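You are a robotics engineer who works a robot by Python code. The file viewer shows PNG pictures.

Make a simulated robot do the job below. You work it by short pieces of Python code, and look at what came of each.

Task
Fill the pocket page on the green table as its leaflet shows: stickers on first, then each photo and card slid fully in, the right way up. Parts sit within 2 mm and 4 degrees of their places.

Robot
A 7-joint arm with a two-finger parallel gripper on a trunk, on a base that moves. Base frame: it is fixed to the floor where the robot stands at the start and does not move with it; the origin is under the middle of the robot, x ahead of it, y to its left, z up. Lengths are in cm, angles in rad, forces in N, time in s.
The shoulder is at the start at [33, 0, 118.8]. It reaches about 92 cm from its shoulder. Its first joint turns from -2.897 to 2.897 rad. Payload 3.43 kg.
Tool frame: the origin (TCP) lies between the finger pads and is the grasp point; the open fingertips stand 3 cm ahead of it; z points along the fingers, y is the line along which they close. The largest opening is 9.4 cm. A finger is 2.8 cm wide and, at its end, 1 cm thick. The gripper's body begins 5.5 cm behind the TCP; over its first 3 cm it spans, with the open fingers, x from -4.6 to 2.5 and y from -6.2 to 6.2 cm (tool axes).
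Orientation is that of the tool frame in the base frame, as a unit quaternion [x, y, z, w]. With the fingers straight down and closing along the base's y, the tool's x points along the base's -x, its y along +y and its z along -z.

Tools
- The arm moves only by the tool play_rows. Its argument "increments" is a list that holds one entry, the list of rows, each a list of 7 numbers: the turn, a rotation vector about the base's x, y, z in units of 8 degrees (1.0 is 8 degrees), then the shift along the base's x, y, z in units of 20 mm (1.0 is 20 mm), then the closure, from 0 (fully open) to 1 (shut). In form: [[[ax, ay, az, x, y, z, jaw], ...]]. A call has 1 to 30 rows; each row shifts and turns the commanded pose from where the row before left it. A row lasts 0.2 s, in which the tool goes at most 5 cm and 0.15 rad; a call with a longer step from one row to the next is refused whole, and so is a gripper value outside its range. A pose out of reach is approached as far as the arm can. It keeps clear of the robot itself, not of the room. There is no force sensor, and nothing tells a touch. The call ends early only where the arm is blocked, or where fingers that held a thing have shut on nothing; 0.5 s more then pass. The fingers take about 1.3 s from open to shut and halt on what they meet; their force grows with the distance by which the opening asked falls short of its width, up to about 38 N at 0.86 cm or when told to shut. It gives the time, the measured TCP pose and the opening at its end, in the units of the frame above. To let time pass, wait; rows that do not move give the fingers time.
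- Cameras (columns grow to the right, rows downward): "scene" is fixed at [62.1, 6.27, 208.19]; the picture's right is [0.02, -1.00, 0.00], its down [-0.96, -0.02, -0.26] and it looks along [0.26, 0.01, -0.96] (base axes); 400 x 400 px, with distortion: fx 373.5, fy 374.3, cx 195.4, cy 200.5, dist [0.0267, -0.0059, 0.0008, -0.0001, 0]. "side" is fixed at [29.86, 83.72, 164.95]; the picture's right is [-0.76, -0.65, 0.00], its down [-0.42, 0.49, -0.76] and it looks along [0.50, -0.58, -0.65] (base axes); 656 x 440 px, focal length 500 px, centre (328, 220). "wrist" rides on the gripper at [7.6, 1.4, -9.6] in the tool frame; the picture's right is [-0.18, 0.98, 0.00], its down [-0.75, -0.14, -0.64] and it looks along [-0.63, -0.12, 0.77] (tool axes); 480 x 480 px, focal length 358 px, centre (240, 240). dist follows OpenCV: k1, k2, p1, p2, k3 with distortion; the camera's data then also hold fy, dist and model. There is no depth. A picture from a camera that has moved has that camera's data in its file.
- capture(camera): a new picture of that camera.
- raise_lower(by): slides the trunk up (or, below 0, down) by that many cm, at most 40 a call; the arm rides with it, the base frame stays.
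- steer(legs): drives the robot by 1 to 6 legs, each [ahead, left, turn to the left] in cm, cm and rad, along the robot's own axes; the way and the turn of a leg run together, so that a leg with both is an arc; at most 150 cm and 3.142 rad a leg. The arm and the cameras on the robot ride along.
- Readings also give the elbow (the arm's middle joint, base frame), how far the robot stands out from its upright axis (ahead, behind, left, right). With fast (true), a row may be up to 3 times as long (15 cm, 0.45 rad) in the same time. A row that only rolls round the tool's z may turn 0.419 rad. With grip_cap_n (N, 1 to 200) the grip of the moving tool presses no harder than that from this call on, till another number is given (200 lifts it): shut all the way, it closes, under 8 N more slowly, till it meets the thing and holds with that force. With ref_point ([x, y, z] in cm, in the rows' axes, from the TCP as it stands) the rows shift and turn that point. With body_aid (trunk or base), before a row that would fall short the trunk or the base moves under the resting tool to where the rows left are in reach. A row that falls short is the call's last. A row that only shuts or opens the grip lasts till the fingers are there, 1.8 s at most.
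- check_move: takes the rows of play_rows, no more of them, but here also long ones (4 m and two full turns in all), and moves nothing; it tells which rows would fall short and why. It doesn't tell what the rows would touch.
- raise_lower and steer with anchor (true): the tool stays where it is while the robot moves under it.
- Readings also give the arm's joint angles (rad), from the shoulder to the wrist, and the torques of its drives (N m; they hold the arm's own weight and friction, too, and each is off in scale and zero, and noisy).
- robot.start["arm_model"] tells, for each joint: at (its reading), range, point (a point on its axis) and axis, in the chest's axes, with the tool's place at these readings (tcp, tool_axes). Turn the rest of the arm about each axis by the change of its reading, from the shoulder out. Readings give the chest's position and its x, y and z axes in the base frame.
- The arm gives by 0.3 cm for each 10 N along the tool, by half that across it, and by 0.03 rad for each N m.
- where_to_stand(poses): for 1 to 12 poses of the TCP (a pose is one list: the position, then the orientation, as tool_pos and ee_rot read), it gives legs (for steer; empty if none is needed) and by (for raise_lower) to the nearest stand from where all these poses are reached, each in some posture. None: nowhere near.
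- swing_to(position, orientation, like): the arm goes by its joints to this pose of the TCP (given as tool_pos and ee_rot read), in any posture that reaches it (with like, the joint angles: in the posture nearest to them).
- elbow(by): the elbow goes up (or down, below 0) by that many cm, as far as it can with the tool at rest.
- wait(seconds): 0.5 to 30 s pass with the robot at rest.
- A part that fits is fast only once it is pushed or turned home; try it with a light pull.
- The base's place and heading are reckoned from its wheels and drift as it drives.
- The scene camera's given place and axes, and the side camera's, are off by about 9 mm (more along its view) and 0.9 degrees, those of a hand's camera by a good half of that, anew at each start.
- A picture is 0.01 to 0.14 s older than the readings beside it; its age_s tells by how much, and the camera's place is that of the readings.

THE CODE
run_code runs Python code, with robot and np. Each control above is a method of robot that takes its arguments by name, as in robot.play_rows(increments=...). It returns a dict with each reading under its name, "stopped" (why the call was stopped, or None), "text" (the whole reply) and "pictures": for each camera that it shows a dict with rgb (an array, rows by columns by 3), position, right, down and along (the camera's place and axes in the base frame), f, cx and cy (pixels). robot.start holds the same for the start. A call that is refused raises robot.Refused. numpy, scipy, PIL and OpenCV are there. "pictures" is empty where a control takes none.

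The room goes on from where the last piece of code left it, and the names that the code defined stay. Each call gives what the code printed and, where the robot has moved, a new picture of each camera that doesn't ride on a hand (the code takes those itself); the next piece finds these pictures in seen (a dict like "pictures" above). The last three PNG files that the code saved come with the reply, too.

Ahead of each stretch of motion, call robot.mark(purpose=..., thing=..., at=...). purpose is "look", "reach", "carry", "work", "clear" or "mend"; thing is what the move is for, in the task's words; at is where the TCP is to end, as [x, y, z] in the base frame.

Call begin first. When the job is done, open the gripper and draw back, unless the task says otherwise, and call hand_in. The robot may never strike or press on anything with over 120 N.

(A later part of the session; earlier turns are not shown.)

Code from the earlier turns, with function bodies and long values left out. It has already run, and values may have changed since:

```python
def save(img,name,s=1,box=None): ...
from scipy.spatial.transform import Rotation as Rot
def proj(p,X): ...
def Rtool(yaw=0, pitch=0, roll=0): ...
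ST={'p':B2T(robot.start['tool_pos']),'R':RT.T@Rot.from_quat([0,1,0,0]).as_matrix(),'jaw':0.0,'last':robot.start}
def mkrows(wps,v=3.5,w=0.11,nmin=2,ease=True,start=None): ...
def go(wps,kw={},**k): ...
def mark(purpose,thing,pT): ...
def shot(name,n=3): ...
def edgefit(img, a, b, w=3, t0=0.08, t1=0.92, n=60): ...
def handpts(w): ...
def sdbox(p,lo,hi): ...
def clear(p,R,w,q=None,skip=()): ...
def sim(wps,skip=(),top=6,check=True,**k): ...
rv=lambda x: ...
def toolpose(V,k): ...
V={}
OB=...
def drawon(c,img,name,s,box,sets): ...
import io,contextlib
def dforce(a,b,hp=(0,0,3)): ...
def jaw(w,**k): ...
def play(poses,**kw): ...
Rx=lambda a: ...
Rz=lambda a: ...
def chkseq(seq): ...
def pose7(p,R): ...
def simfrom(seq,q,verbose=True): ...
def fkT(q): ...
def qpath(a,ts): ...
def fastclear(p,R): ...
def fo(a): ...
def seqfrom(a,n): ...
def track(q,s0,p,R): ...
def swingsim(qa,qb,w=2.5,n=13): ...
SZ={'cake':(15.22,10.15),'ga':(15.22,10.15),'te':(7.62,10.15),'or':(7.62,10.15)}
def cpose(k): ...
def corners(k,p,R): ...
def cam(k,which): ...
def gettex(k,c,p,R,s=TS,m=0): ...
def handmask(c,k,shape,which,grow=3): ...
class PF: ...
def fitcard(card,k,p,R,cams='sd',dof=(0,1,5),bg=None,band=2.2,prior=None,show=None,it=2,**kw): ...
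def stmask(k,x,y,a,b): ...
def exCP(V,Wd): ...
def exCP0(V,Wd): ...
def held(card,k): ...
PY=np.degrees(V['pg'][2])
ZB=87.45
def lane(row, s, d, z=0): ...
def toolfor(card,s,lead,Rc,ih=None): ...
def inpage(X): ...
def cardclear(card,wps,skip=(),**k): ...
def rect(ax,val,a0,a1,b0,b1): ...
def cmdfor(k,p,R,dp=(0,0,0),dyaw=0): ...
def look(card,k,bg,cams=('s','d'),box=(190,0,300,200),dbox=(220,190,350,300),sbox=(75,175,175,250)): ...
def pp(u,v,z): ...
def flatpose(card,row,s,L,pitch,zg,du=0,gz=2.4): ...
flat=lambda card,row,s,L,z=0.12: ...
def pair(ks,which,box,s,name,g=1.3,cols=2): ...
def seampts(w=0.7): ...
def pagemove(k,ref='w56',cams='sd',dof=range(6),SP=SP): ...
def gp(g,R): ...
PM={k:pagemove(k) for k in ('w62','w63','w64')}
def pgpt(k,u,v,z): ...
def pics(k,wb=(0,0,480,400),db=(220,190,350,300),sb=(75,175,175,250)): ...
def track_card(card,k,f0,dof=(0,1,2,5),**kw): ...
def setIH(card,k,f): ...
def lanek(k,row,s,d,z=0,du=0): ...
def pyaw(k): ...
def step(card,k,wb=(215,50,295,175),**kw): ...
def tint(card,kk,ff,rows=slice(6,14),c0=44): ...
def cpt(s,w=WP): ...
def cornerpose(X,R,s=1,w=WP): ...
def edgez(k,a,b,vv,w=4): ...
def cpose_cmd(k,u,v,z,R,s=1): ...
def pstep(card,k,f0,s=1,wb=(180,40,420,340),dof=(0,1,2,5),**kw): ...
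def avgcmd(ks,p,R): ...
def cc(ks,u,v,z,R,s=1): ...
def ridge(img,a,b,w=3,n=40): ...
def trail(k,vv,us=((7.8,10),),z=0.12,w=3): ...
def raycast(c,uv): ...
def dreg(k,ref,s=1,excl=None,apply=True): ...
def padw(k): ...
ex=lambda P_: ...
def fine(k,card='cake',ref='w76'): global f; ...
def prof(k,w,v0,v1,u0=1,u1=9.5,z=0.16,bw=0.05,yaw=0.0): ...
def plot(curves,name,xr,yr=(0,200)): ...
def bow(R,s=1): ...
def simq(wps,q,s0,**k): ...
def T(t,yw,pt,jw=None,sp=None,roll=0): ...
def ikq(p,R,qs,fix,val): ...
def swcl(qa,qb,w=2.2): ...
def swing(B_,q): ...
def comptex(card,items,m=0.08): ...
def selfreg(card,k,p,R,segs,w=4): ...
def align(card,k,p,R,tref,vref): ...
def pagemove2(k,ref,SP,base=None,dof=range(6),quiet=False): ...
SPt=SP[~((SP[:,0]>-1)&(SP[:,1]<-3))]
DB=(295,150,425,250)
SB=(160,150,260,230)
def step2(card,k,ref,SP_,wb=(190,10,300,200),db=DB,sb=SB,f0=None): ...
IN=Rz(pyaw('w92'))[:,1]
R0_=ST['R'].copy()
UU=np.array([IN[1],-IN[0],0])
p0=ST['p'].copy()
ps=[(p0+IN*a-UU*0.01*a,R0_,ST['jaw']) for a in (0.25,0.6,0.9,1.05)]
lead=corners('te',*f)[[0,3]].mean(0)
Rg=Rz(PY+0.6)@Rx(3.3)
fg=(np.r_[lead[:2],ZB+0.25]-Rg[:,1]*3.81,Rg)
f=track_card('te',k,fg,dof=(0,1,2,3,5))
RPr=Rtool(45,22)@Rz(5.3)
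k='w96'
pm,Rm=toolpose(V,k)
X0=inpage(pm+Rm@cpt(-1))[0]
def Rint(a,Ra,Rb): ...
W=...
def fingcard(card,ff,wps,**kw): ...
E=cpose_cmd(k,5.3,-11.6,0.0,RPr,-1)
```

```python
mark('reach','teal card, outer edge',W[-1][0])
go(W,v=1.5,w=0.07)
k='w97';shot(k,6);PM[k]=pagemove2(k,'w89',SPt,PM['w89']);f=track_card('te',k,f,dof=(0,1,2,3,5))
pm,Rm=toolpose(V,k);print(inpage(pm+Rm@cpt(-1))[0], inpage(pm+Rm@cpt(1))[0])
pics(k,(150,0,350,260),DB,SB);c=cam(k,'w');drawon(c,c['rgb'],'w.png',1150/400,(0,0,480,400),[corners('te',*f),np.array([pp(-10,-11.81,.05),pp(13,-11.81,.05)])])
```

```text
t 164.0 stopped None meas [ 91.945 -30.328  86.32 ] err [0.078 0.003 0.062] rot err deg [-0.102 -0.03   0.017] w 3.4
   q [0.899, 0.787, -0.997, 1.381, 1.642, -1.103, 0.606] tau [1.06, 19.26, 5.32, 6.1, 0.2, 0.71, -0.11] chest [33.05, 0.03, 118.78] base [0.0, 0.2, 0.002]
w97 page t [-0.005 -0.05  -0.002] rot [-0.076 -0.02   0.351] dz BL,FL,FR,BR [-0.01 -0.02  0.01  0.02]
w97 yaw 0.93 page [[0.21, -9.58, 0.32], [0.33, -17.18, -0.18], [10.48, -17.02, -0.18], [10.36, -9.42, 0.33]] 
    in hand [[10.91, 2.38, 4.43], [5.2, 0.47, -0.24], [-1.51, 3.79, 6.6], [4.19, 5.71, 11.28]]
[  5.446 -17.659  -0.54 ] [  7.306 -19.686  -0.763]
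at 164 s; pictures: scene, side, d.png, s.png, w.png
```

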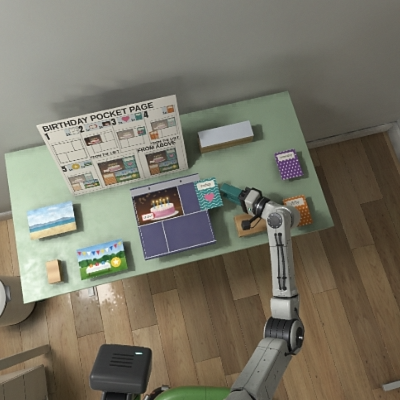

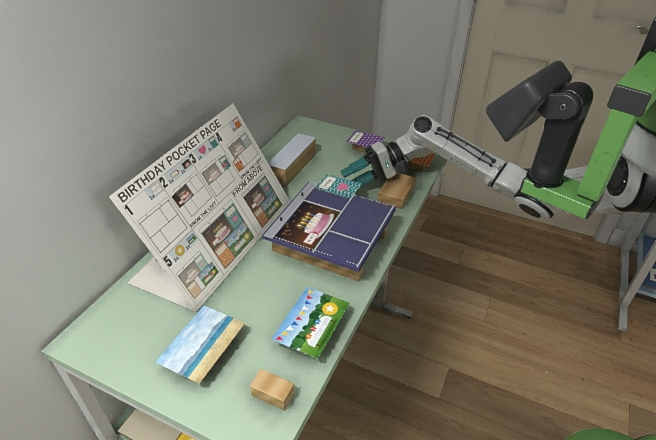

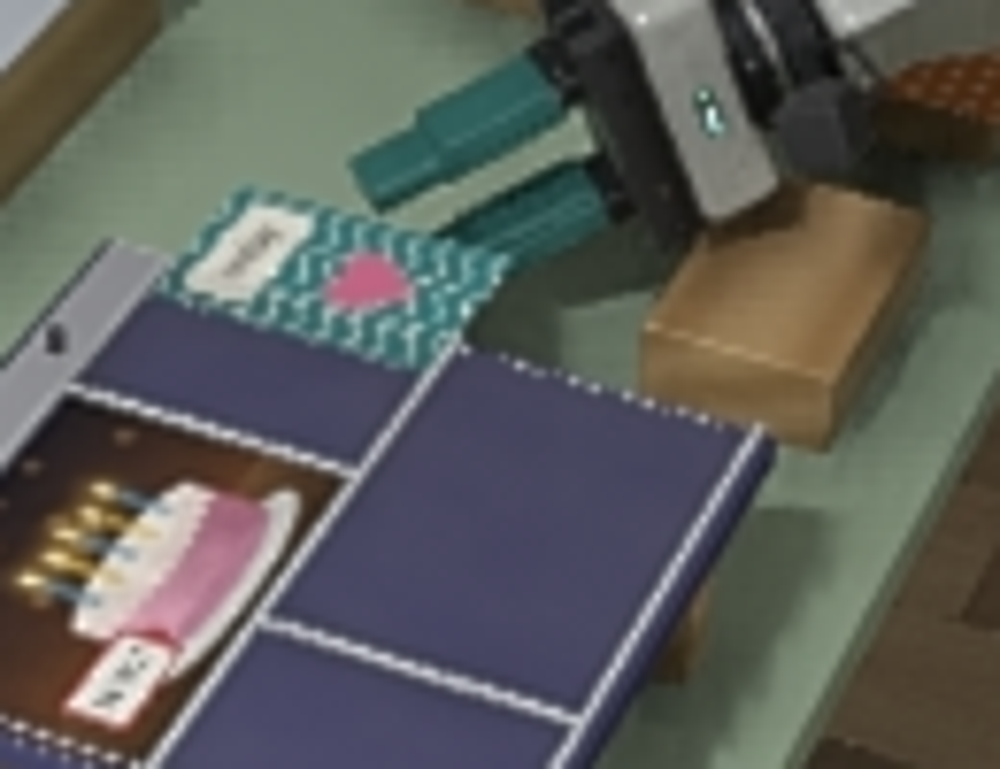

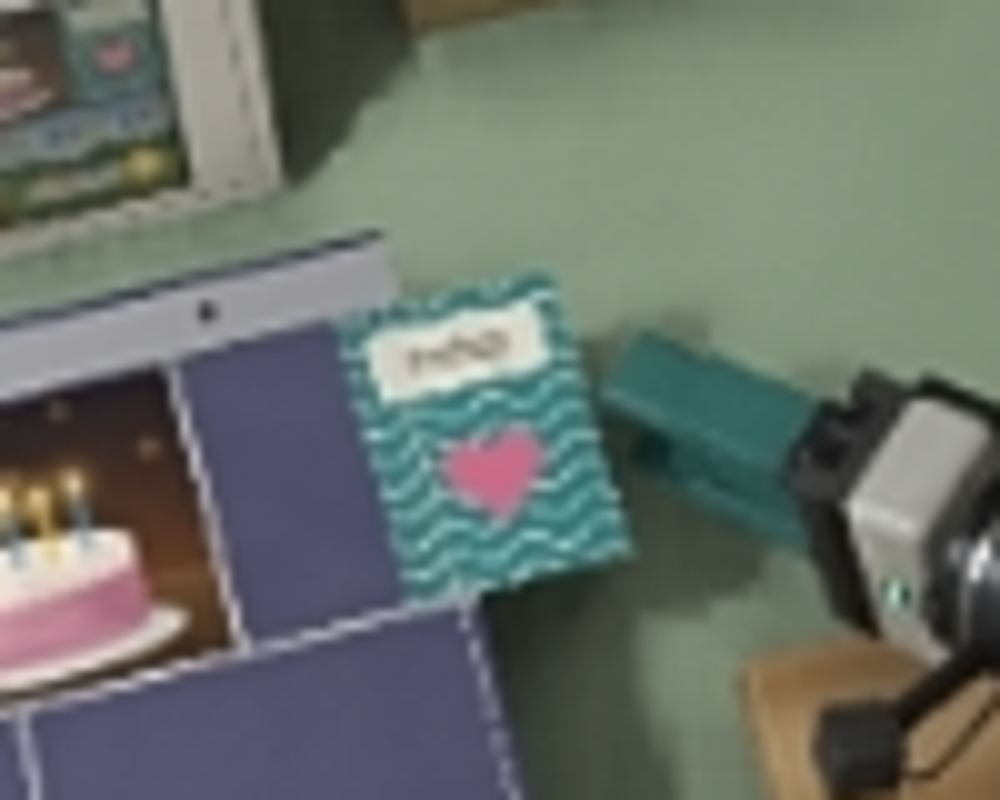

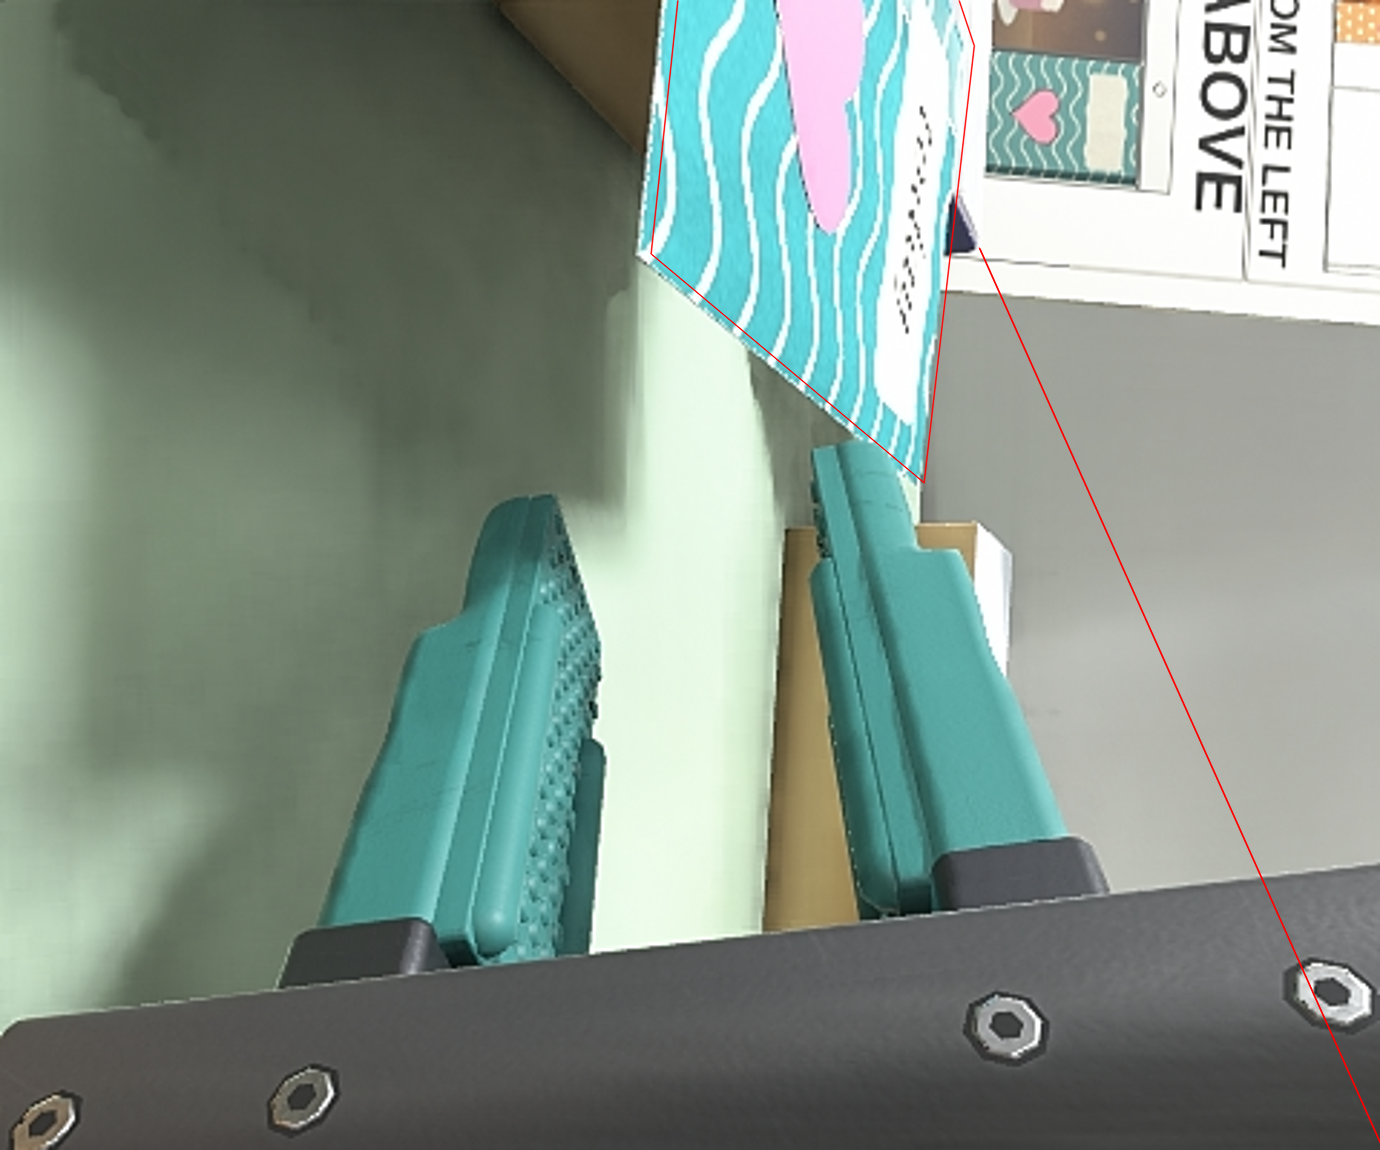

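```python
k='w97'
vs=np.r_[-17.4,-17.05,-16.65,-16.2,-15.7,-15.2,-14.7,-14.2,-13.7,-13.2,-12.8,-12.5,-12.35]
zz=np.interp(vs,[-17.1,-16.3,-15.6,-14.3,-12.5],[-0.54,-0.42,-0.32,-0.18,-0.12]);uu=np.interp(vs,[-17.1,-12],[5.40,5.33])
ps=[(*cpose_cmd(k,u,v,z,RPr,-1),ST['jaw']) for u,v,z in zip(uu,vs,zz)]
ps=[(p+R@cpt(-1)-ST['R']@cpt(-1),ST['R'].copy(),j) for p,R,j in ps]
print(ps[0][0]-ST['p'])
mark('work','teal card into the back right pocket',cpose_cmd(k,5.3,-11.5,0,RPr,-1)[0])
play(ps)
k='w98';shot(k,6);PM[k]=pagemove2(k,'w89',SPt,PM['w89'])
pm,Rm=toolpose(V,k);X=inpage(pm+Rm@cpt(-1))[0];print(X, inpage(pm+Rm@cpt(1))[0],dforce('w97',k))
f=track_card('te',k,(pp(5.27,X[1]+0.08+3.81,0.16),Rz(PY)))
pics(k,(150,0,350,260),DB,SB);c=cam(k,'w');drawon(c,c['rgb'],'w.png',1150/260,(140,0,400,260),[corners('te',*f),np.array([pp(0,-11.81,.05),pp(13,-11.81,.05)])])
```

```text
[-0.047  0.259 -0.   ]
t 167.0 stopped None meas [ 91.9 -25.   86.7] err [0.167 0.022 0.022] rot err deg [-0.233 -0.058 -0.059] w 3.4
   q [0.923, 0.717, -1.07, 1.552, 1.532, -1.04, 0.742] tau [-0.26, 16.5, 6.08, 6.47, 0.0, 0.74, -0.05] chest [33.05, 0.03, 118.81] base [0.0, 0.2, 0.002]
w98 page t [ 0.01   0.136 -0.024] rot [ 0.255 -0.051 -0.309] dz BL,FL,FR,BR [ 0.04  0.02 -0.09 -0.07]
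[  5.385 -12.409  -0.161] [  7.242 -14.439  -0.38 ] [-2.031 -0.825  1.572]
w98 yaw 0.15 page [[0.12, -4.61, 0.15], [0.14, -12.23, 0.15], [10.29, -12.2, 0.15], [10.27, -4.58, 0.15]] 
    in hand [[10.68, 1.82, 4.42], [5.06, 0.32, -0.5], [-1.75, 3.62, 6.26], [3.87, 5.12, 11.19]]
at 167 s; pictures: scene, side, d.png, s.png, w.png
```

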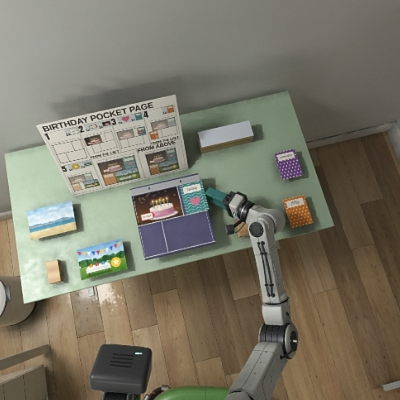

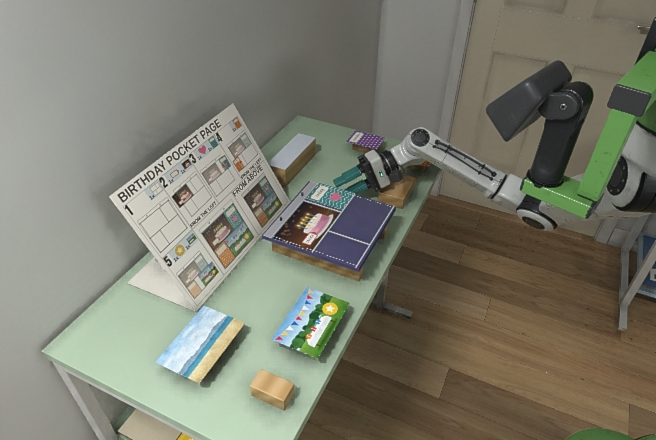

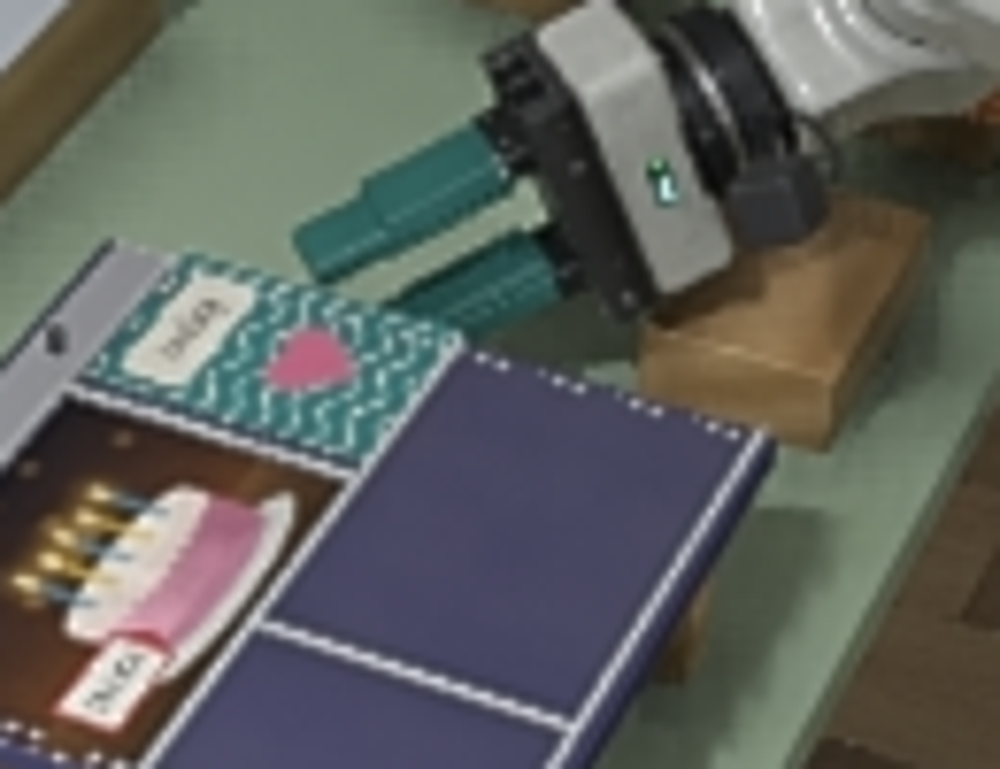

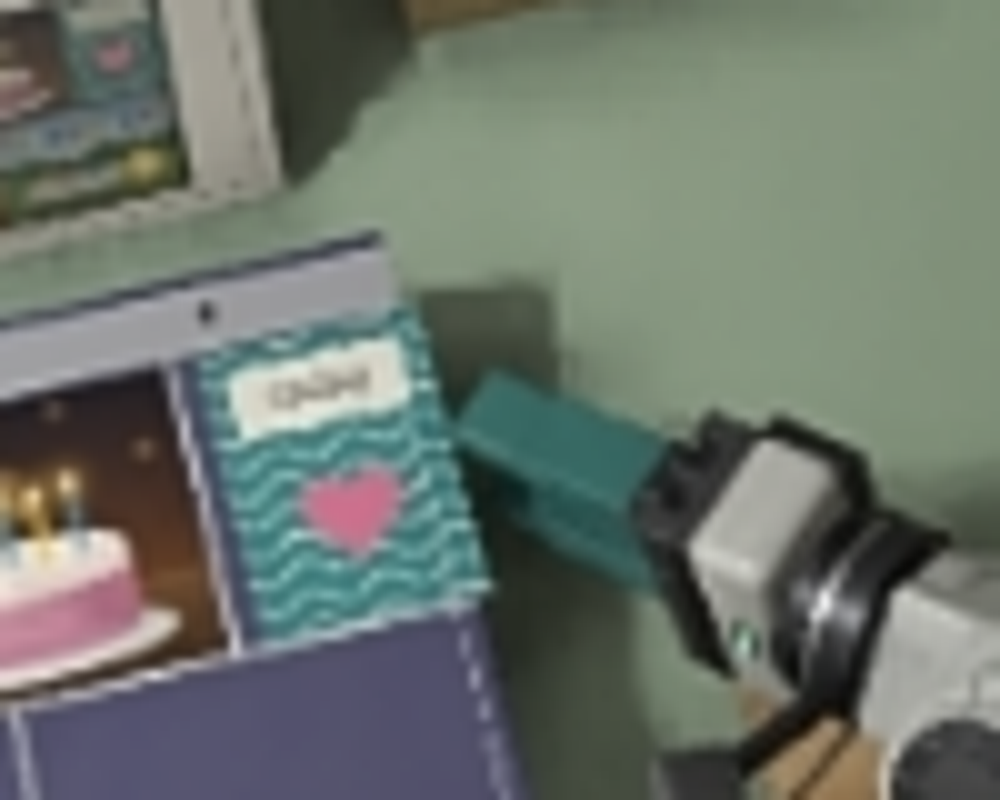

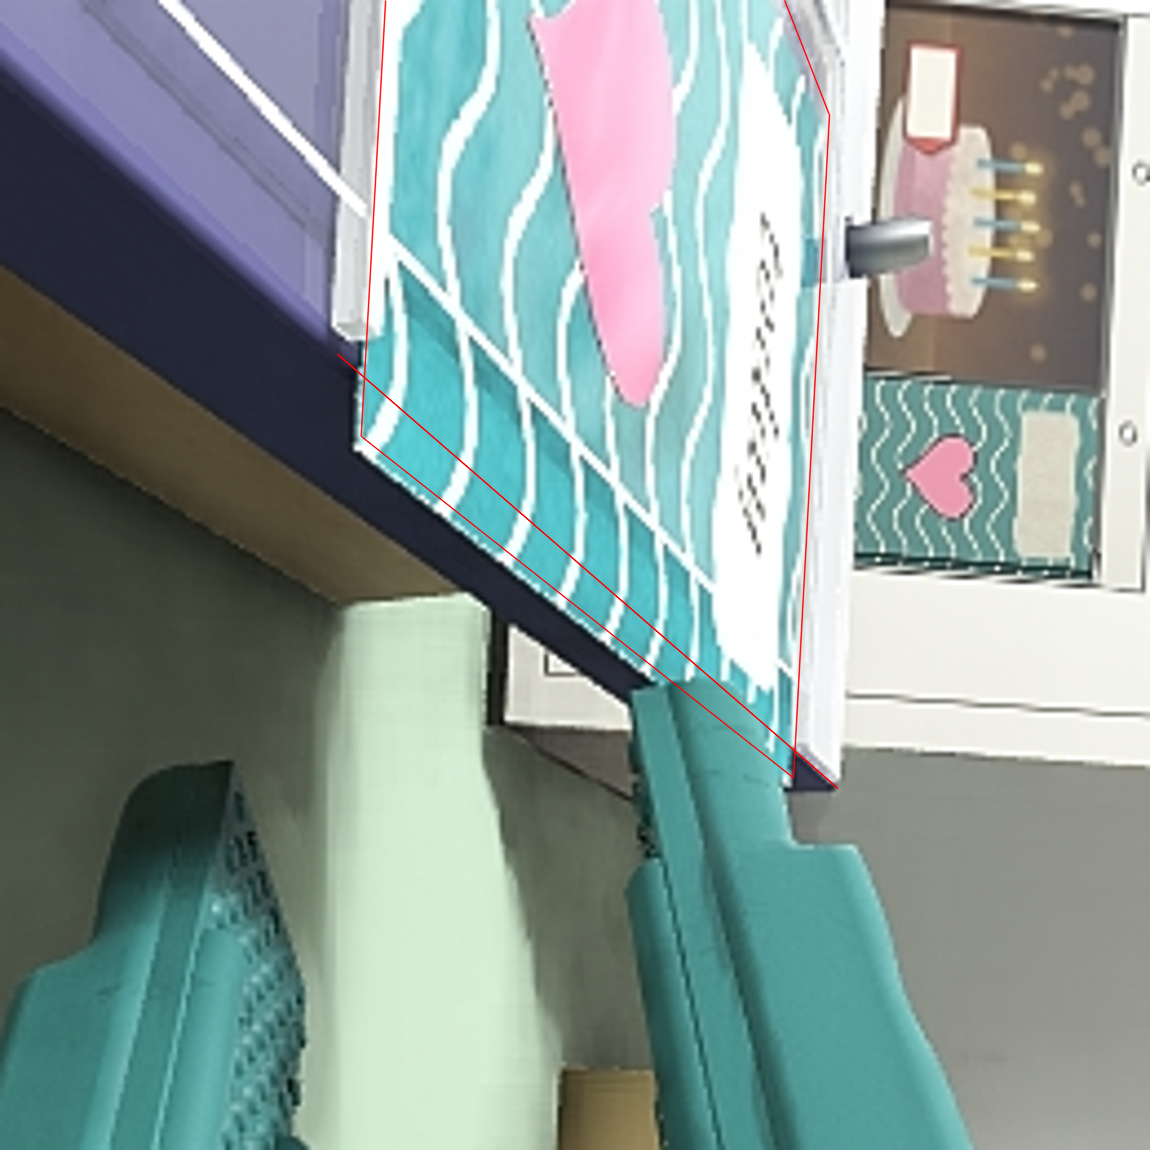

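```python
def relcorner(card,k,f,s,dof=(0,1,2,5),show=None):
    with contextlib.redirect_stdout(io.StringIO()): fw=fitcard(card,k,*f,cams='w',dof=dof,band=-4,it=3,show=show)
    p,R=toolpose(V,k);X=(p+R@cpt(s,padw(k))-fw[0])@fw[1];X[1]-=s*SZ[card][0]/2
    print(k,'corner rel. to outer edge mid (u,v,z)',np.round(X,3),'wrist-fit minus fixed',np.round(fw[0]-f[0],3),np.round(np.degrees(Rot.from_matrix(fw[1]@f[1].T).as_rotvec()),2),'padw',round(padw(k),3));return X,fw
X,fw=relcorner('te','w98',f,-1,show='x.png');relcorner('te','w98',f,-1,dof=range(6))
c=cam('w98','w');p,R=toolpose(V,'w98');w_=padw('w98')
Q=np.array([[1.38,w_/2,2.98],[1.38,w_/2+.3,2.98],[1.38,w_/2+.3,1],[1.38,w_/2,1]])@R.T+p
drawon(c,c['rgb'],'w.png',16,(255,125,325,195),[corners('te',*fw),Q]);save(c,'y.png',16,(255,125,325,195))
```

```text
w98 corner rel. to outer edge mid (u,v,z) [ 0.138 -0.142 -0.245] wrist-fit minus fixed [ 0.064 -0.047 -0.056] [ 0.    0.   -0.48] padw 3.42
w98 corner rel. to outer edge mid (u,v,z) [ 0.55   0.045 -0.379] wrist-fit minus fixed [-0.369 -0.239  0.106] [ 0.27  1.02 -0.06] padw 3.42
at 167 s; pictures: x.png, w.png, y.png
```

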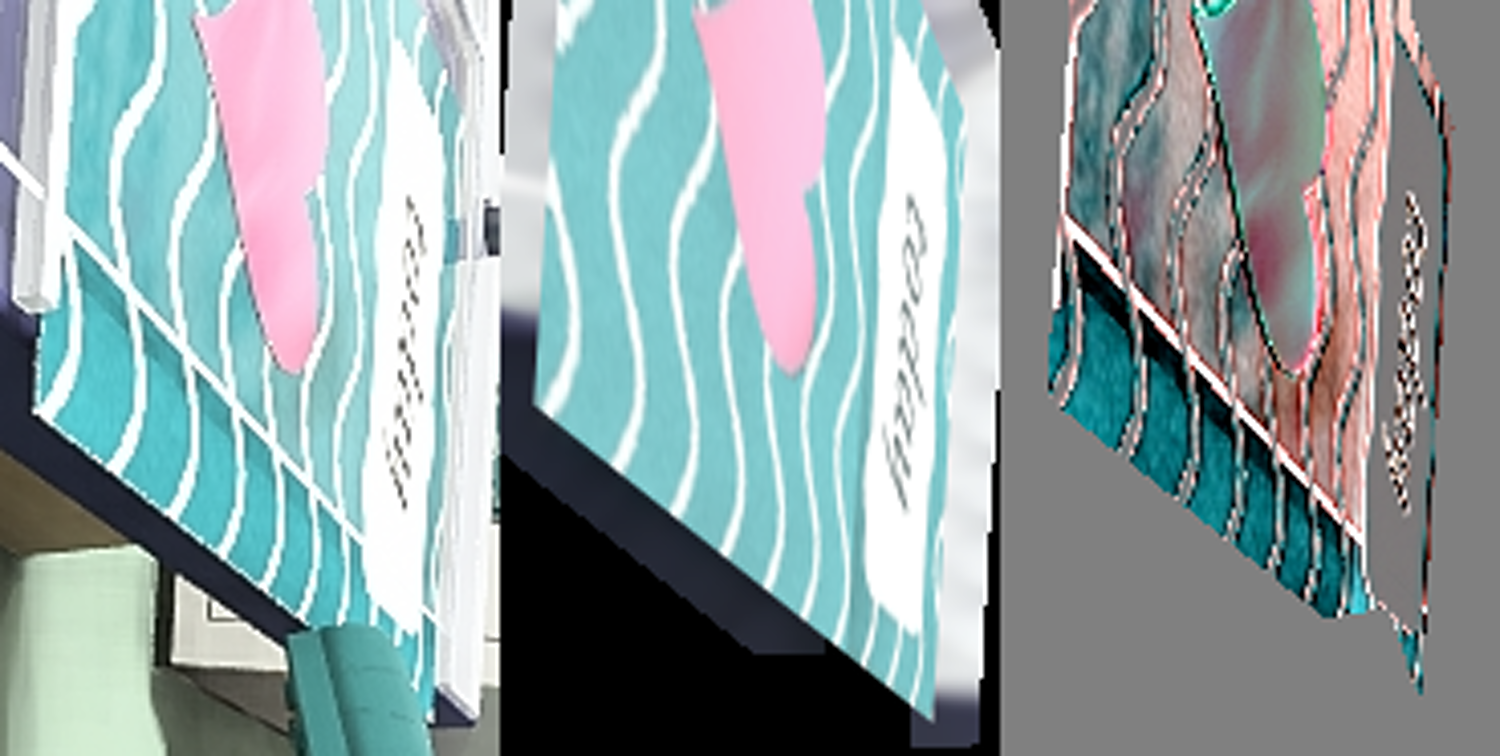

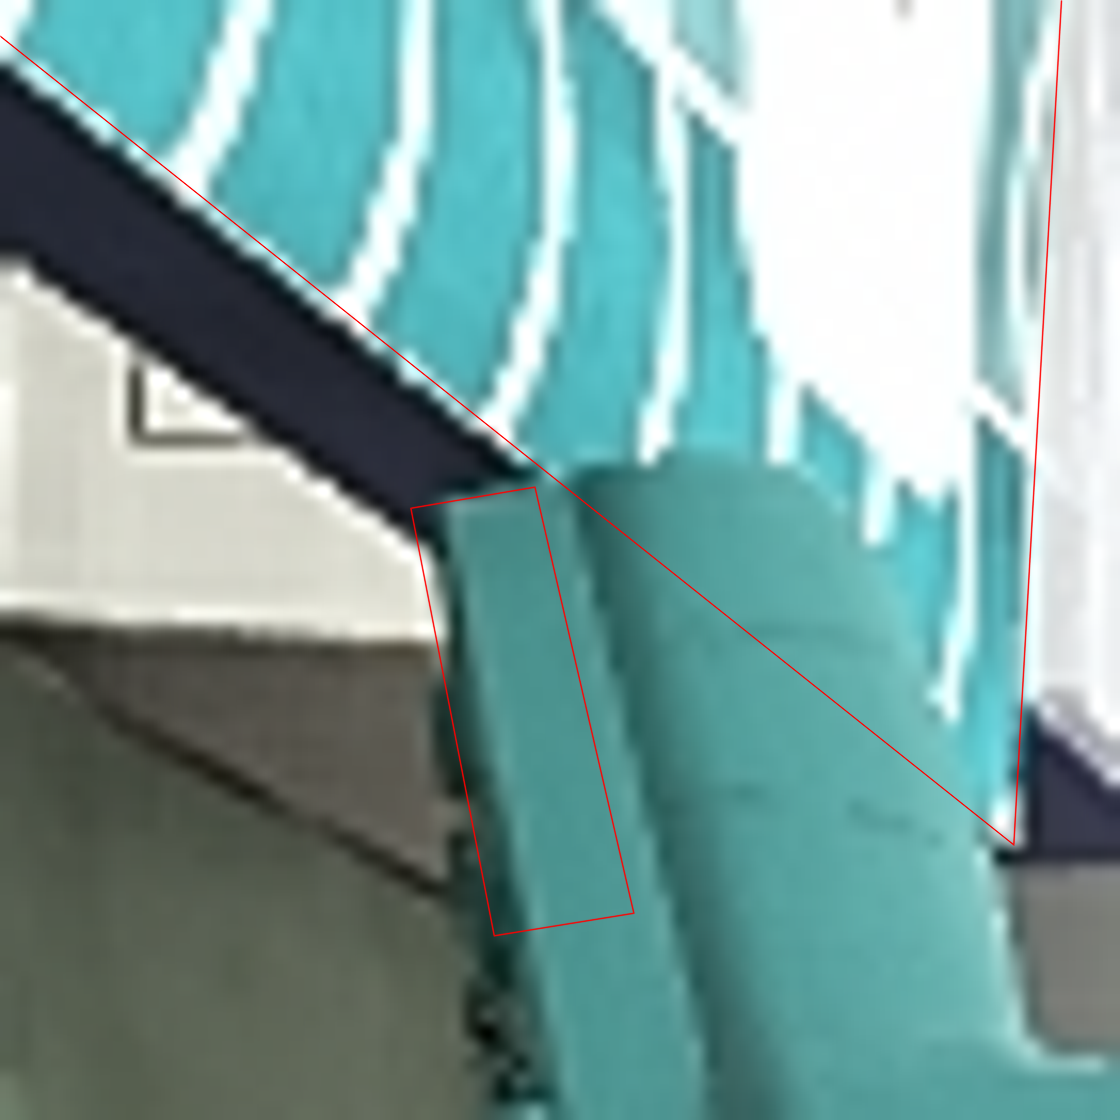

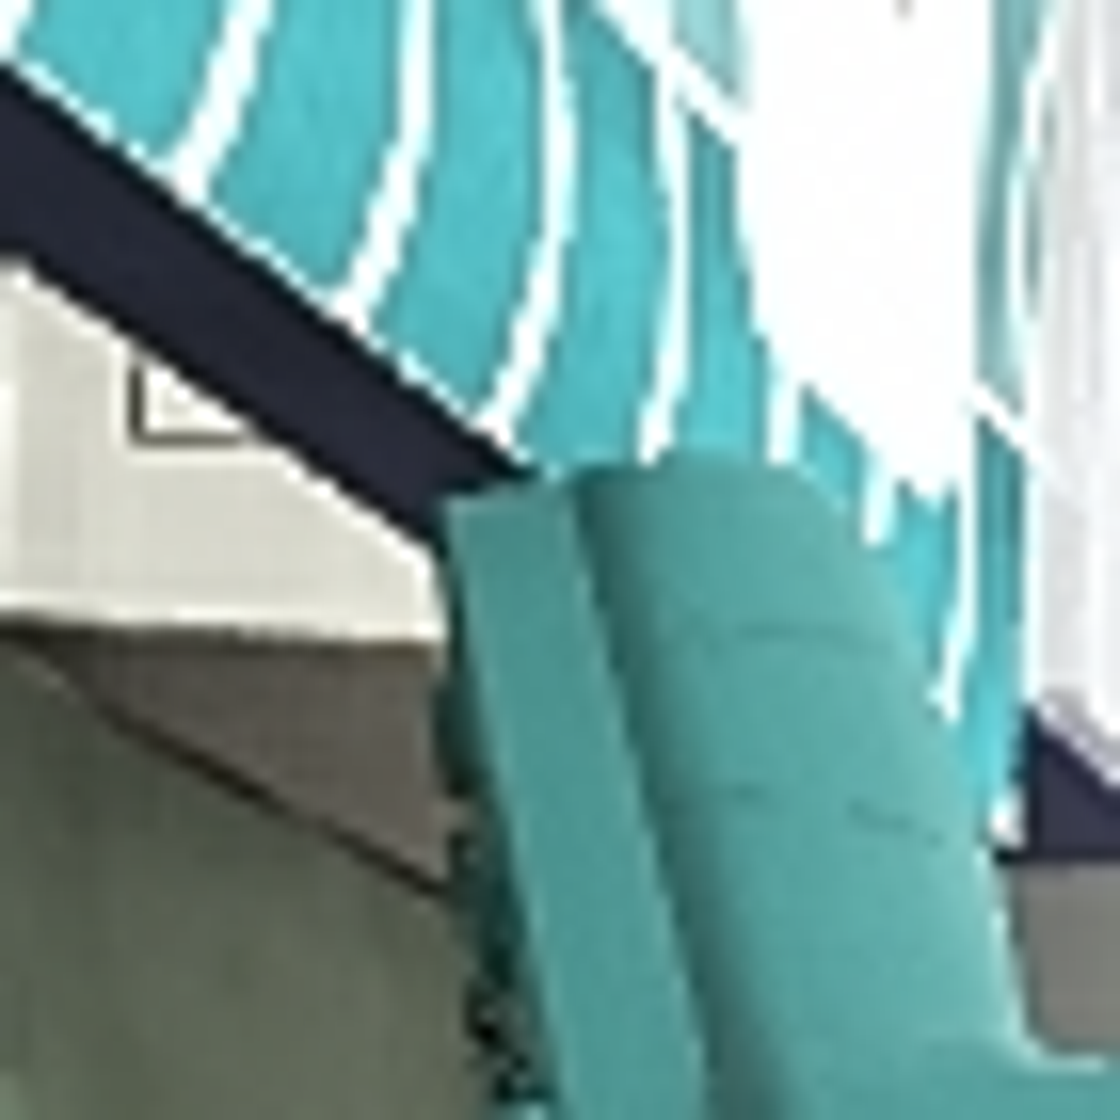

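```python
def rel(steps,**kw):
    ps=[];p=ST['p'].copy()
    for du,dv,dz in steps: p=p+Rz(PY)@[du,dv,dz];ps.append((p,ST['R'].copy(),ST['jaw']))
    return play(ps,**kw)
def crossing(k,fw,card,s,t0=0.12,t1=0.42):
    c=cam(k,'w');p,R=toolpose(V,k);w_=padw(k);C=corners(card,*fw);uv=proj(c,C[[1,2]] if s<0 else C[[3,0]]);A,B_=C[[1,2]] if s<0 else C[[3,0]]
    a,b=proj(c,[A+(B_-A)*t0,A+(B_-A)*t1]);l=edgefit(c['rgb'],a,b,3,0,1)
    ys=np.array([0,.3]);q=proj(c,np.array([[-s*1.38,w_/2+y,3.02] for y in ys])@R.T+p)@l[:2]+l[2]
    return round(float(ys[0]-q[0]*(ys[1]-ys[0])/(q[1]-q[0])),3)
print(crossing('w98',fw,'te',-1))
def fine2(k,card,s,ref,SP_,box=(245,115,335,205),dv=0):
    global f
    shot(k,6);PM[k]=pagemove2(k,'w89',SP_,PM['w89'],dof=(0,1,5))
    with contextlib.redirect_stdout(io.StringIO()): f=track_card(card,k,(f[0]+[0,dv,0],f[1]))
    C=inpage(corners(card,*f));X,fw=relcorner(card,k,f,s);pm,Rm=toolpose(V,k)
    print('card',np.round(C,2).tolist(),'outer edge',(C[[1,2],1] if s<0 else C[[0,3],1]).mean().round(3),'model corner',inpage(pm+Rm@cpt(s))[0],'cross',crossing(k,fw,card,s),'force',dforce(ref,k))
    c=cam(k,'w');w_=padw(k);Q=np.array([[-s*1.38,w_/2,3.02],[-s*1.38,w_/2+.3,3.02],[-s*1.38,w_/2+.3,1],[-s*1.38,w_/2,1]])@Rm.T+pm
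    drawon(c,c['rgb'],'y.png',12,box,[Q]);save(c,'w.png',4,(140,0,400,260) if s<0 else (140,120,400,380));return fw
rel([(0,0.08,0.05),(0,0.09,0.05),(0,0.08,0.05)])
fw=fine2('w99','te',-1,'w98',SPt,dv=0.22)
```

```text
0.309
t 168.0 stopped None meas [ 91.724 -24.848  86.77 ] err [-0.008 -0.076 -0.058] rot err deg [-0.233 -0.058 -0.059] w 3.4
   q [0.922, 0.714, -1.07, 1.56, 1.524, -1.038, 0.752] tau [-0.12, 17.18, 5.84, 5.79, -0.01, 0.81, -0.05] chest [33.04, 0.03, 118.81] base [0.0, 0.2, 0.002]
w99 page t [-0.     0.136  0.   ] rot [ 0.   0.  -0.4] dz BL,FL,FR,BR [0. 0. 0. 0.]
w99 corner rel. to outer edge mid (u,v,z) [ 0.159 -0.074 -0.105] wrist-fit minus fixed [-0.055 -0.094 -0.061] [ 0.    0.   -0.37] padw 3.418
card [[0.1, -4.4, 0.16], [0.12, -12.02, 0.16], [10.27, -11.99, 0.16], [10.25, -4.37, 0.16]] outer edge -12.001 model corner [  5.273 -12.171  -0.015] cross 0.114 force [-0.471  0.209  0.264]
at 168 s; pictures: scene, side, y.png, w.png
```

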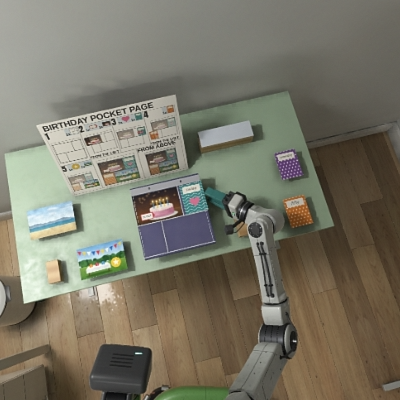

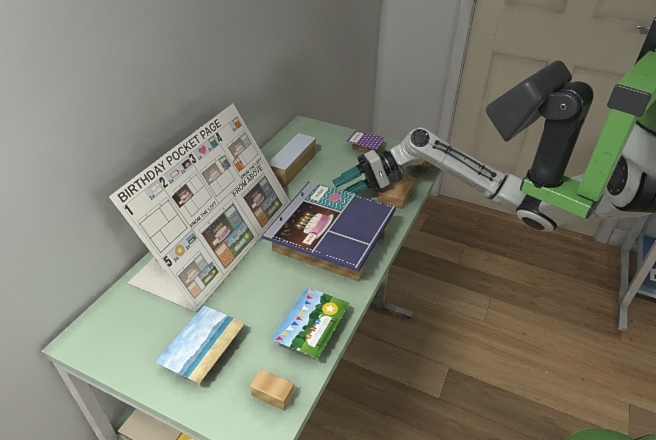

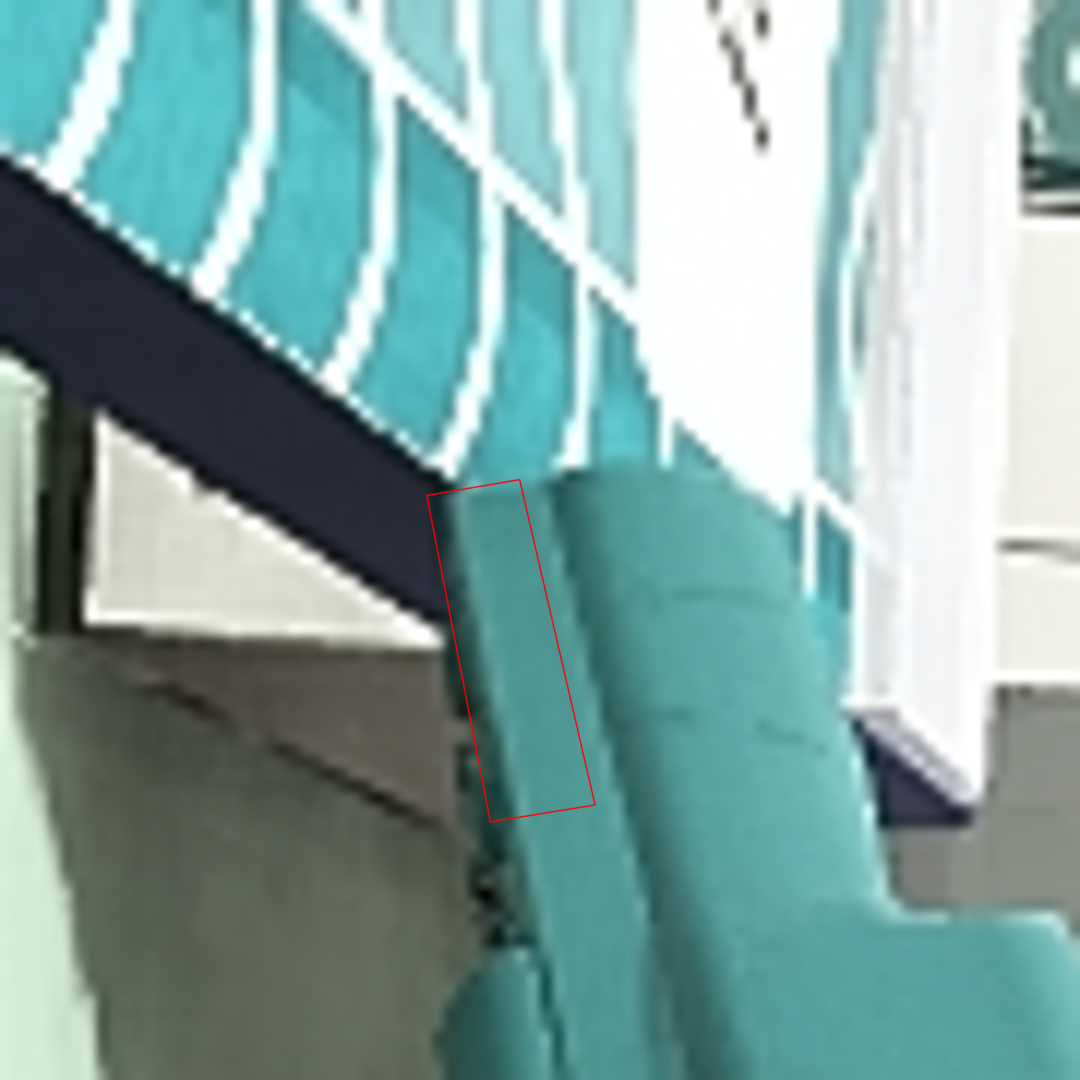

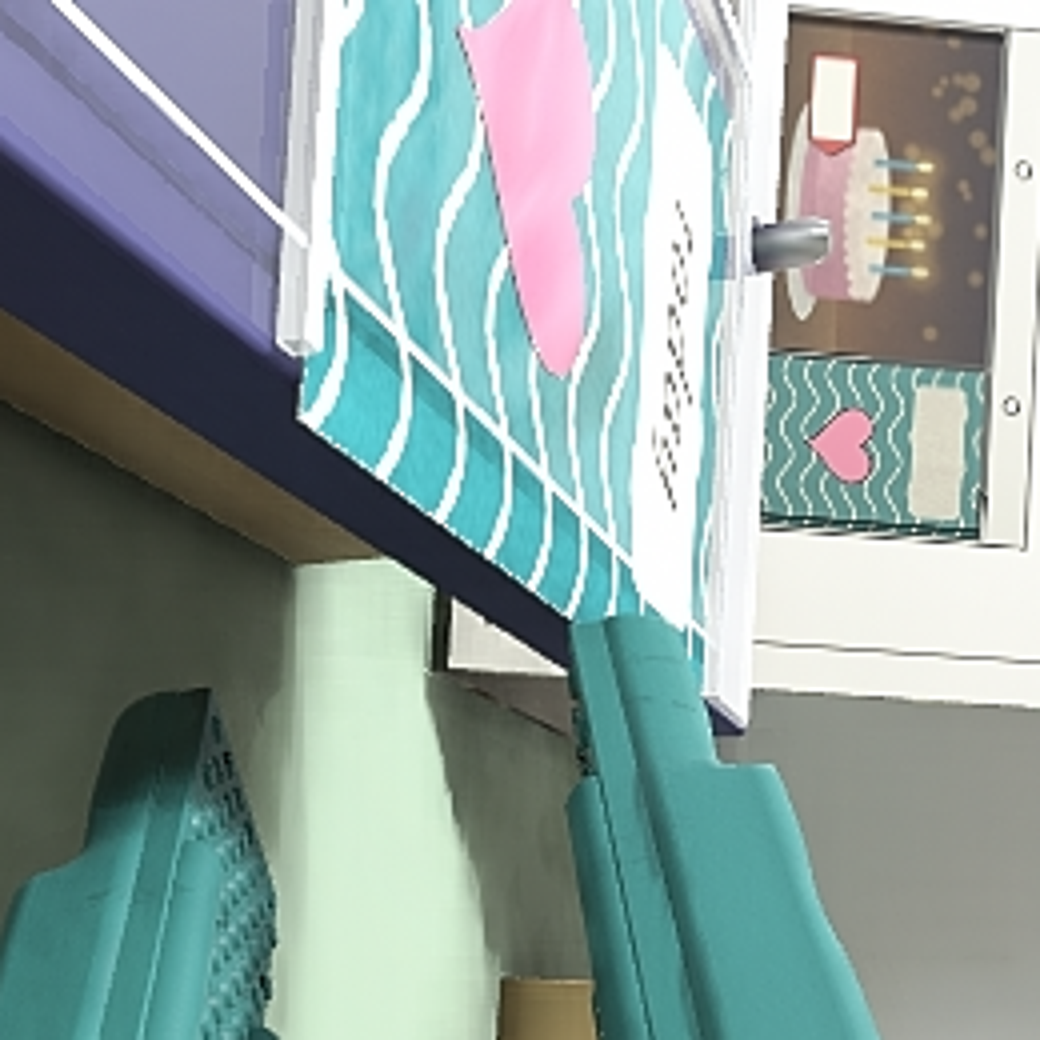

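```python
rel([(0,0.07,0.055),(0,0.08,0.055),(0,0.1,0.0)])
fw=fine2('w100','te',-1,'w99',SPt,dv=0.22)
```

```text
t 168.7 stopped None meas [ 91.664 -24.573  86.87 ] err [-0.067 -0.051 -0.068] rot err deg [-0.233 -0.058 -0.059] w 3.4
   q [0.922, 0.71, -1.073, 1.567, 1.518, -1.037, 0.757] tau [0.97, 16.6, 5.8, 6.25, -0.07, 0.72, -0.1] chest [33.04, 0.03, 118.81] base [0.0, 0.2, 0.002]
w100 page t [-0.     0.137  0.   ] rot [ 0.     0.    -0.399] dz BL,FL,FR,BR [0. 0. 0. 0.]
w100 corner rel. to outer edge mid (u,v,z) [ 0.087 -0.117 -0.07 ] wrist-fit minus fixed [-0.079  0.018 -0.075] [ 0.    0.   -0.28] padw 3.416
card [[0.09, -4.2, 0.15], [0.14, -11.82, 0.15], [10.28, -11.75, 0.15], [10.24, -4.13, 0.15]] outer edge -11.785 model corner [  5.197 -11.885  -0.006] cross 0.106 force [ 1.306  0.572 -0.257]
at 169 s; pictures: scene, side, y.png, w.png
```

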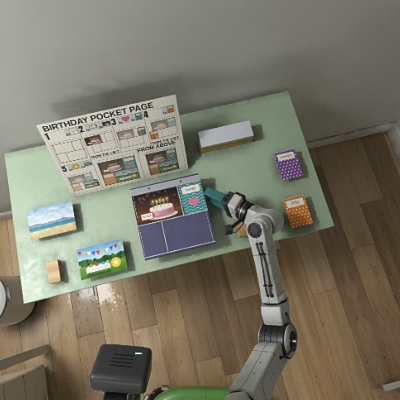

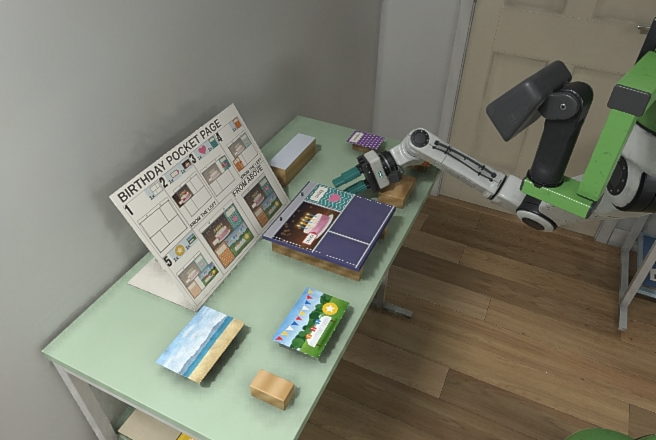

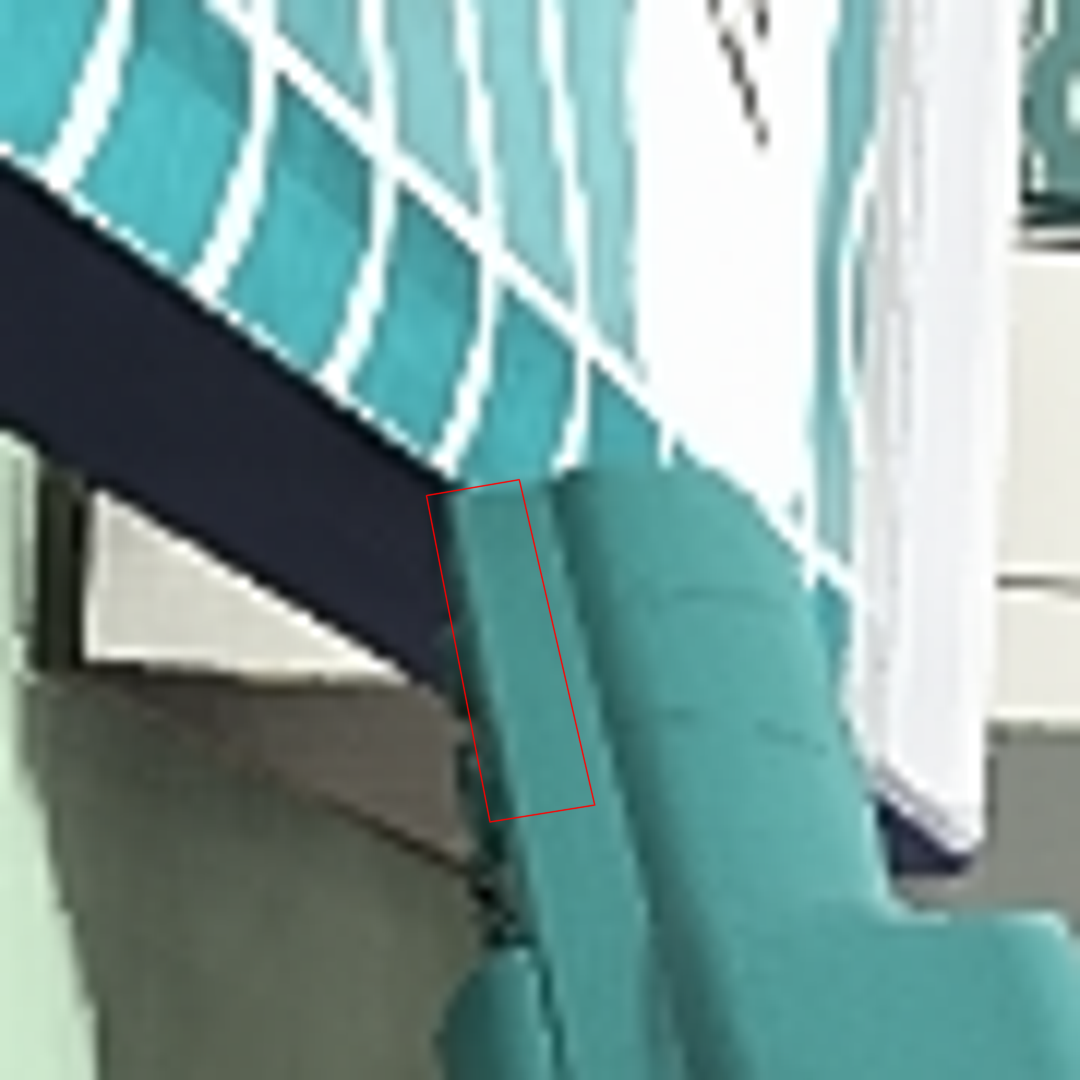

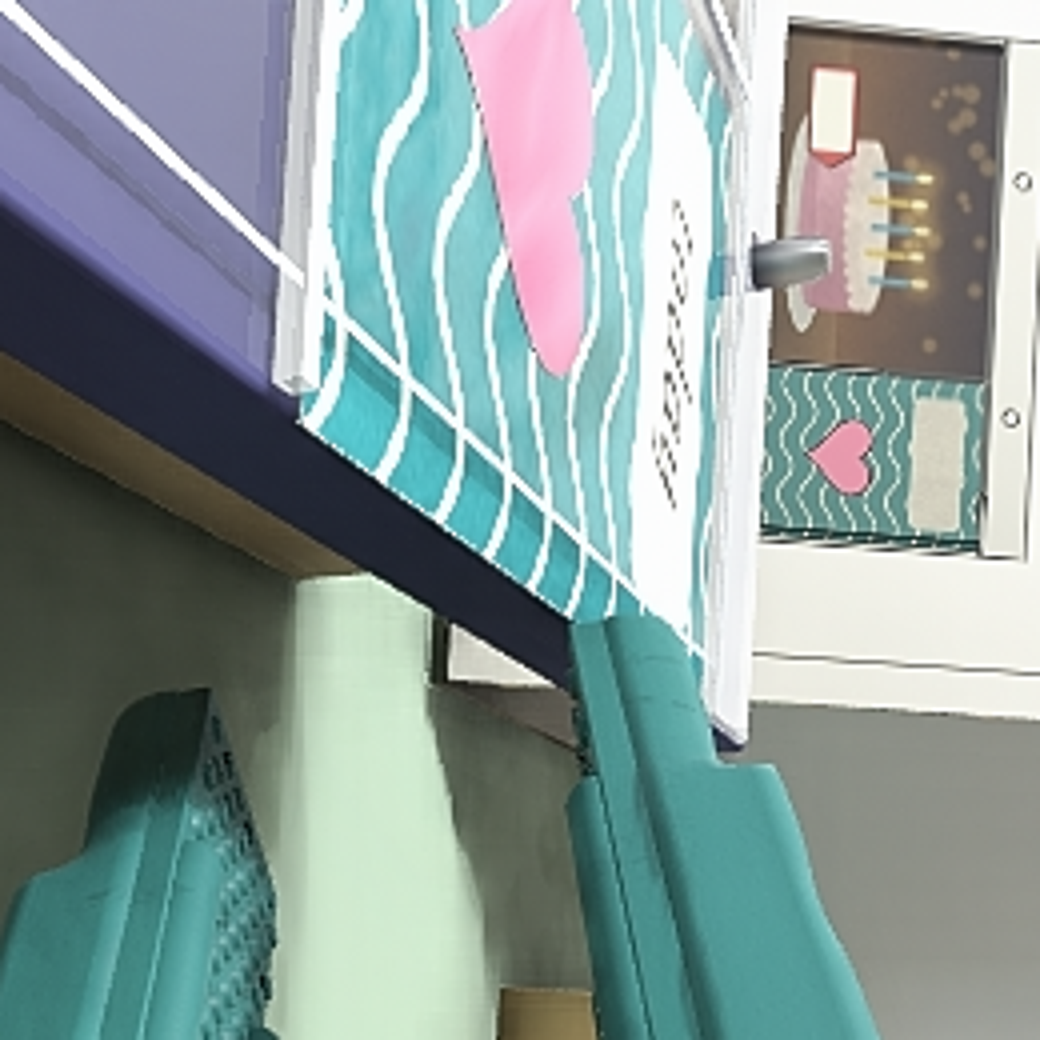

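```python
exr=lambda P:(P[:,0]>-0.1)&(P[:,0]<10.6)&(P[:,1]<-3.9)&(P[:,1]>-12.6)&(P[:,2]>-0.75)&(P[:,2]<1)
for k in ['w98','w99','w100']:
    if k!='w99': print(dreg(k,'w99',excl=exr))
    pm,Rm=toolpose(V,k);print(k,inpage(pm+Rm@cpt(-1))[0],np.degrees(Rot.from_matrix(Rm@RPr.T).as_rotvec()))
```

```text
4.1592724704510164
w98 [  5.26  -12.458  -0.153] [-0.13  -0.395 -0.31 ]
w99 [  5.273 -12.171  -0.015] [-0.058 -0.398 -0.337]
3.288151275068266
w100 [  5.261 -11.94   -0.002] [-0.087 -0.376 -0.336]
at 169 s; pictures: none, as the robot has not moved
```

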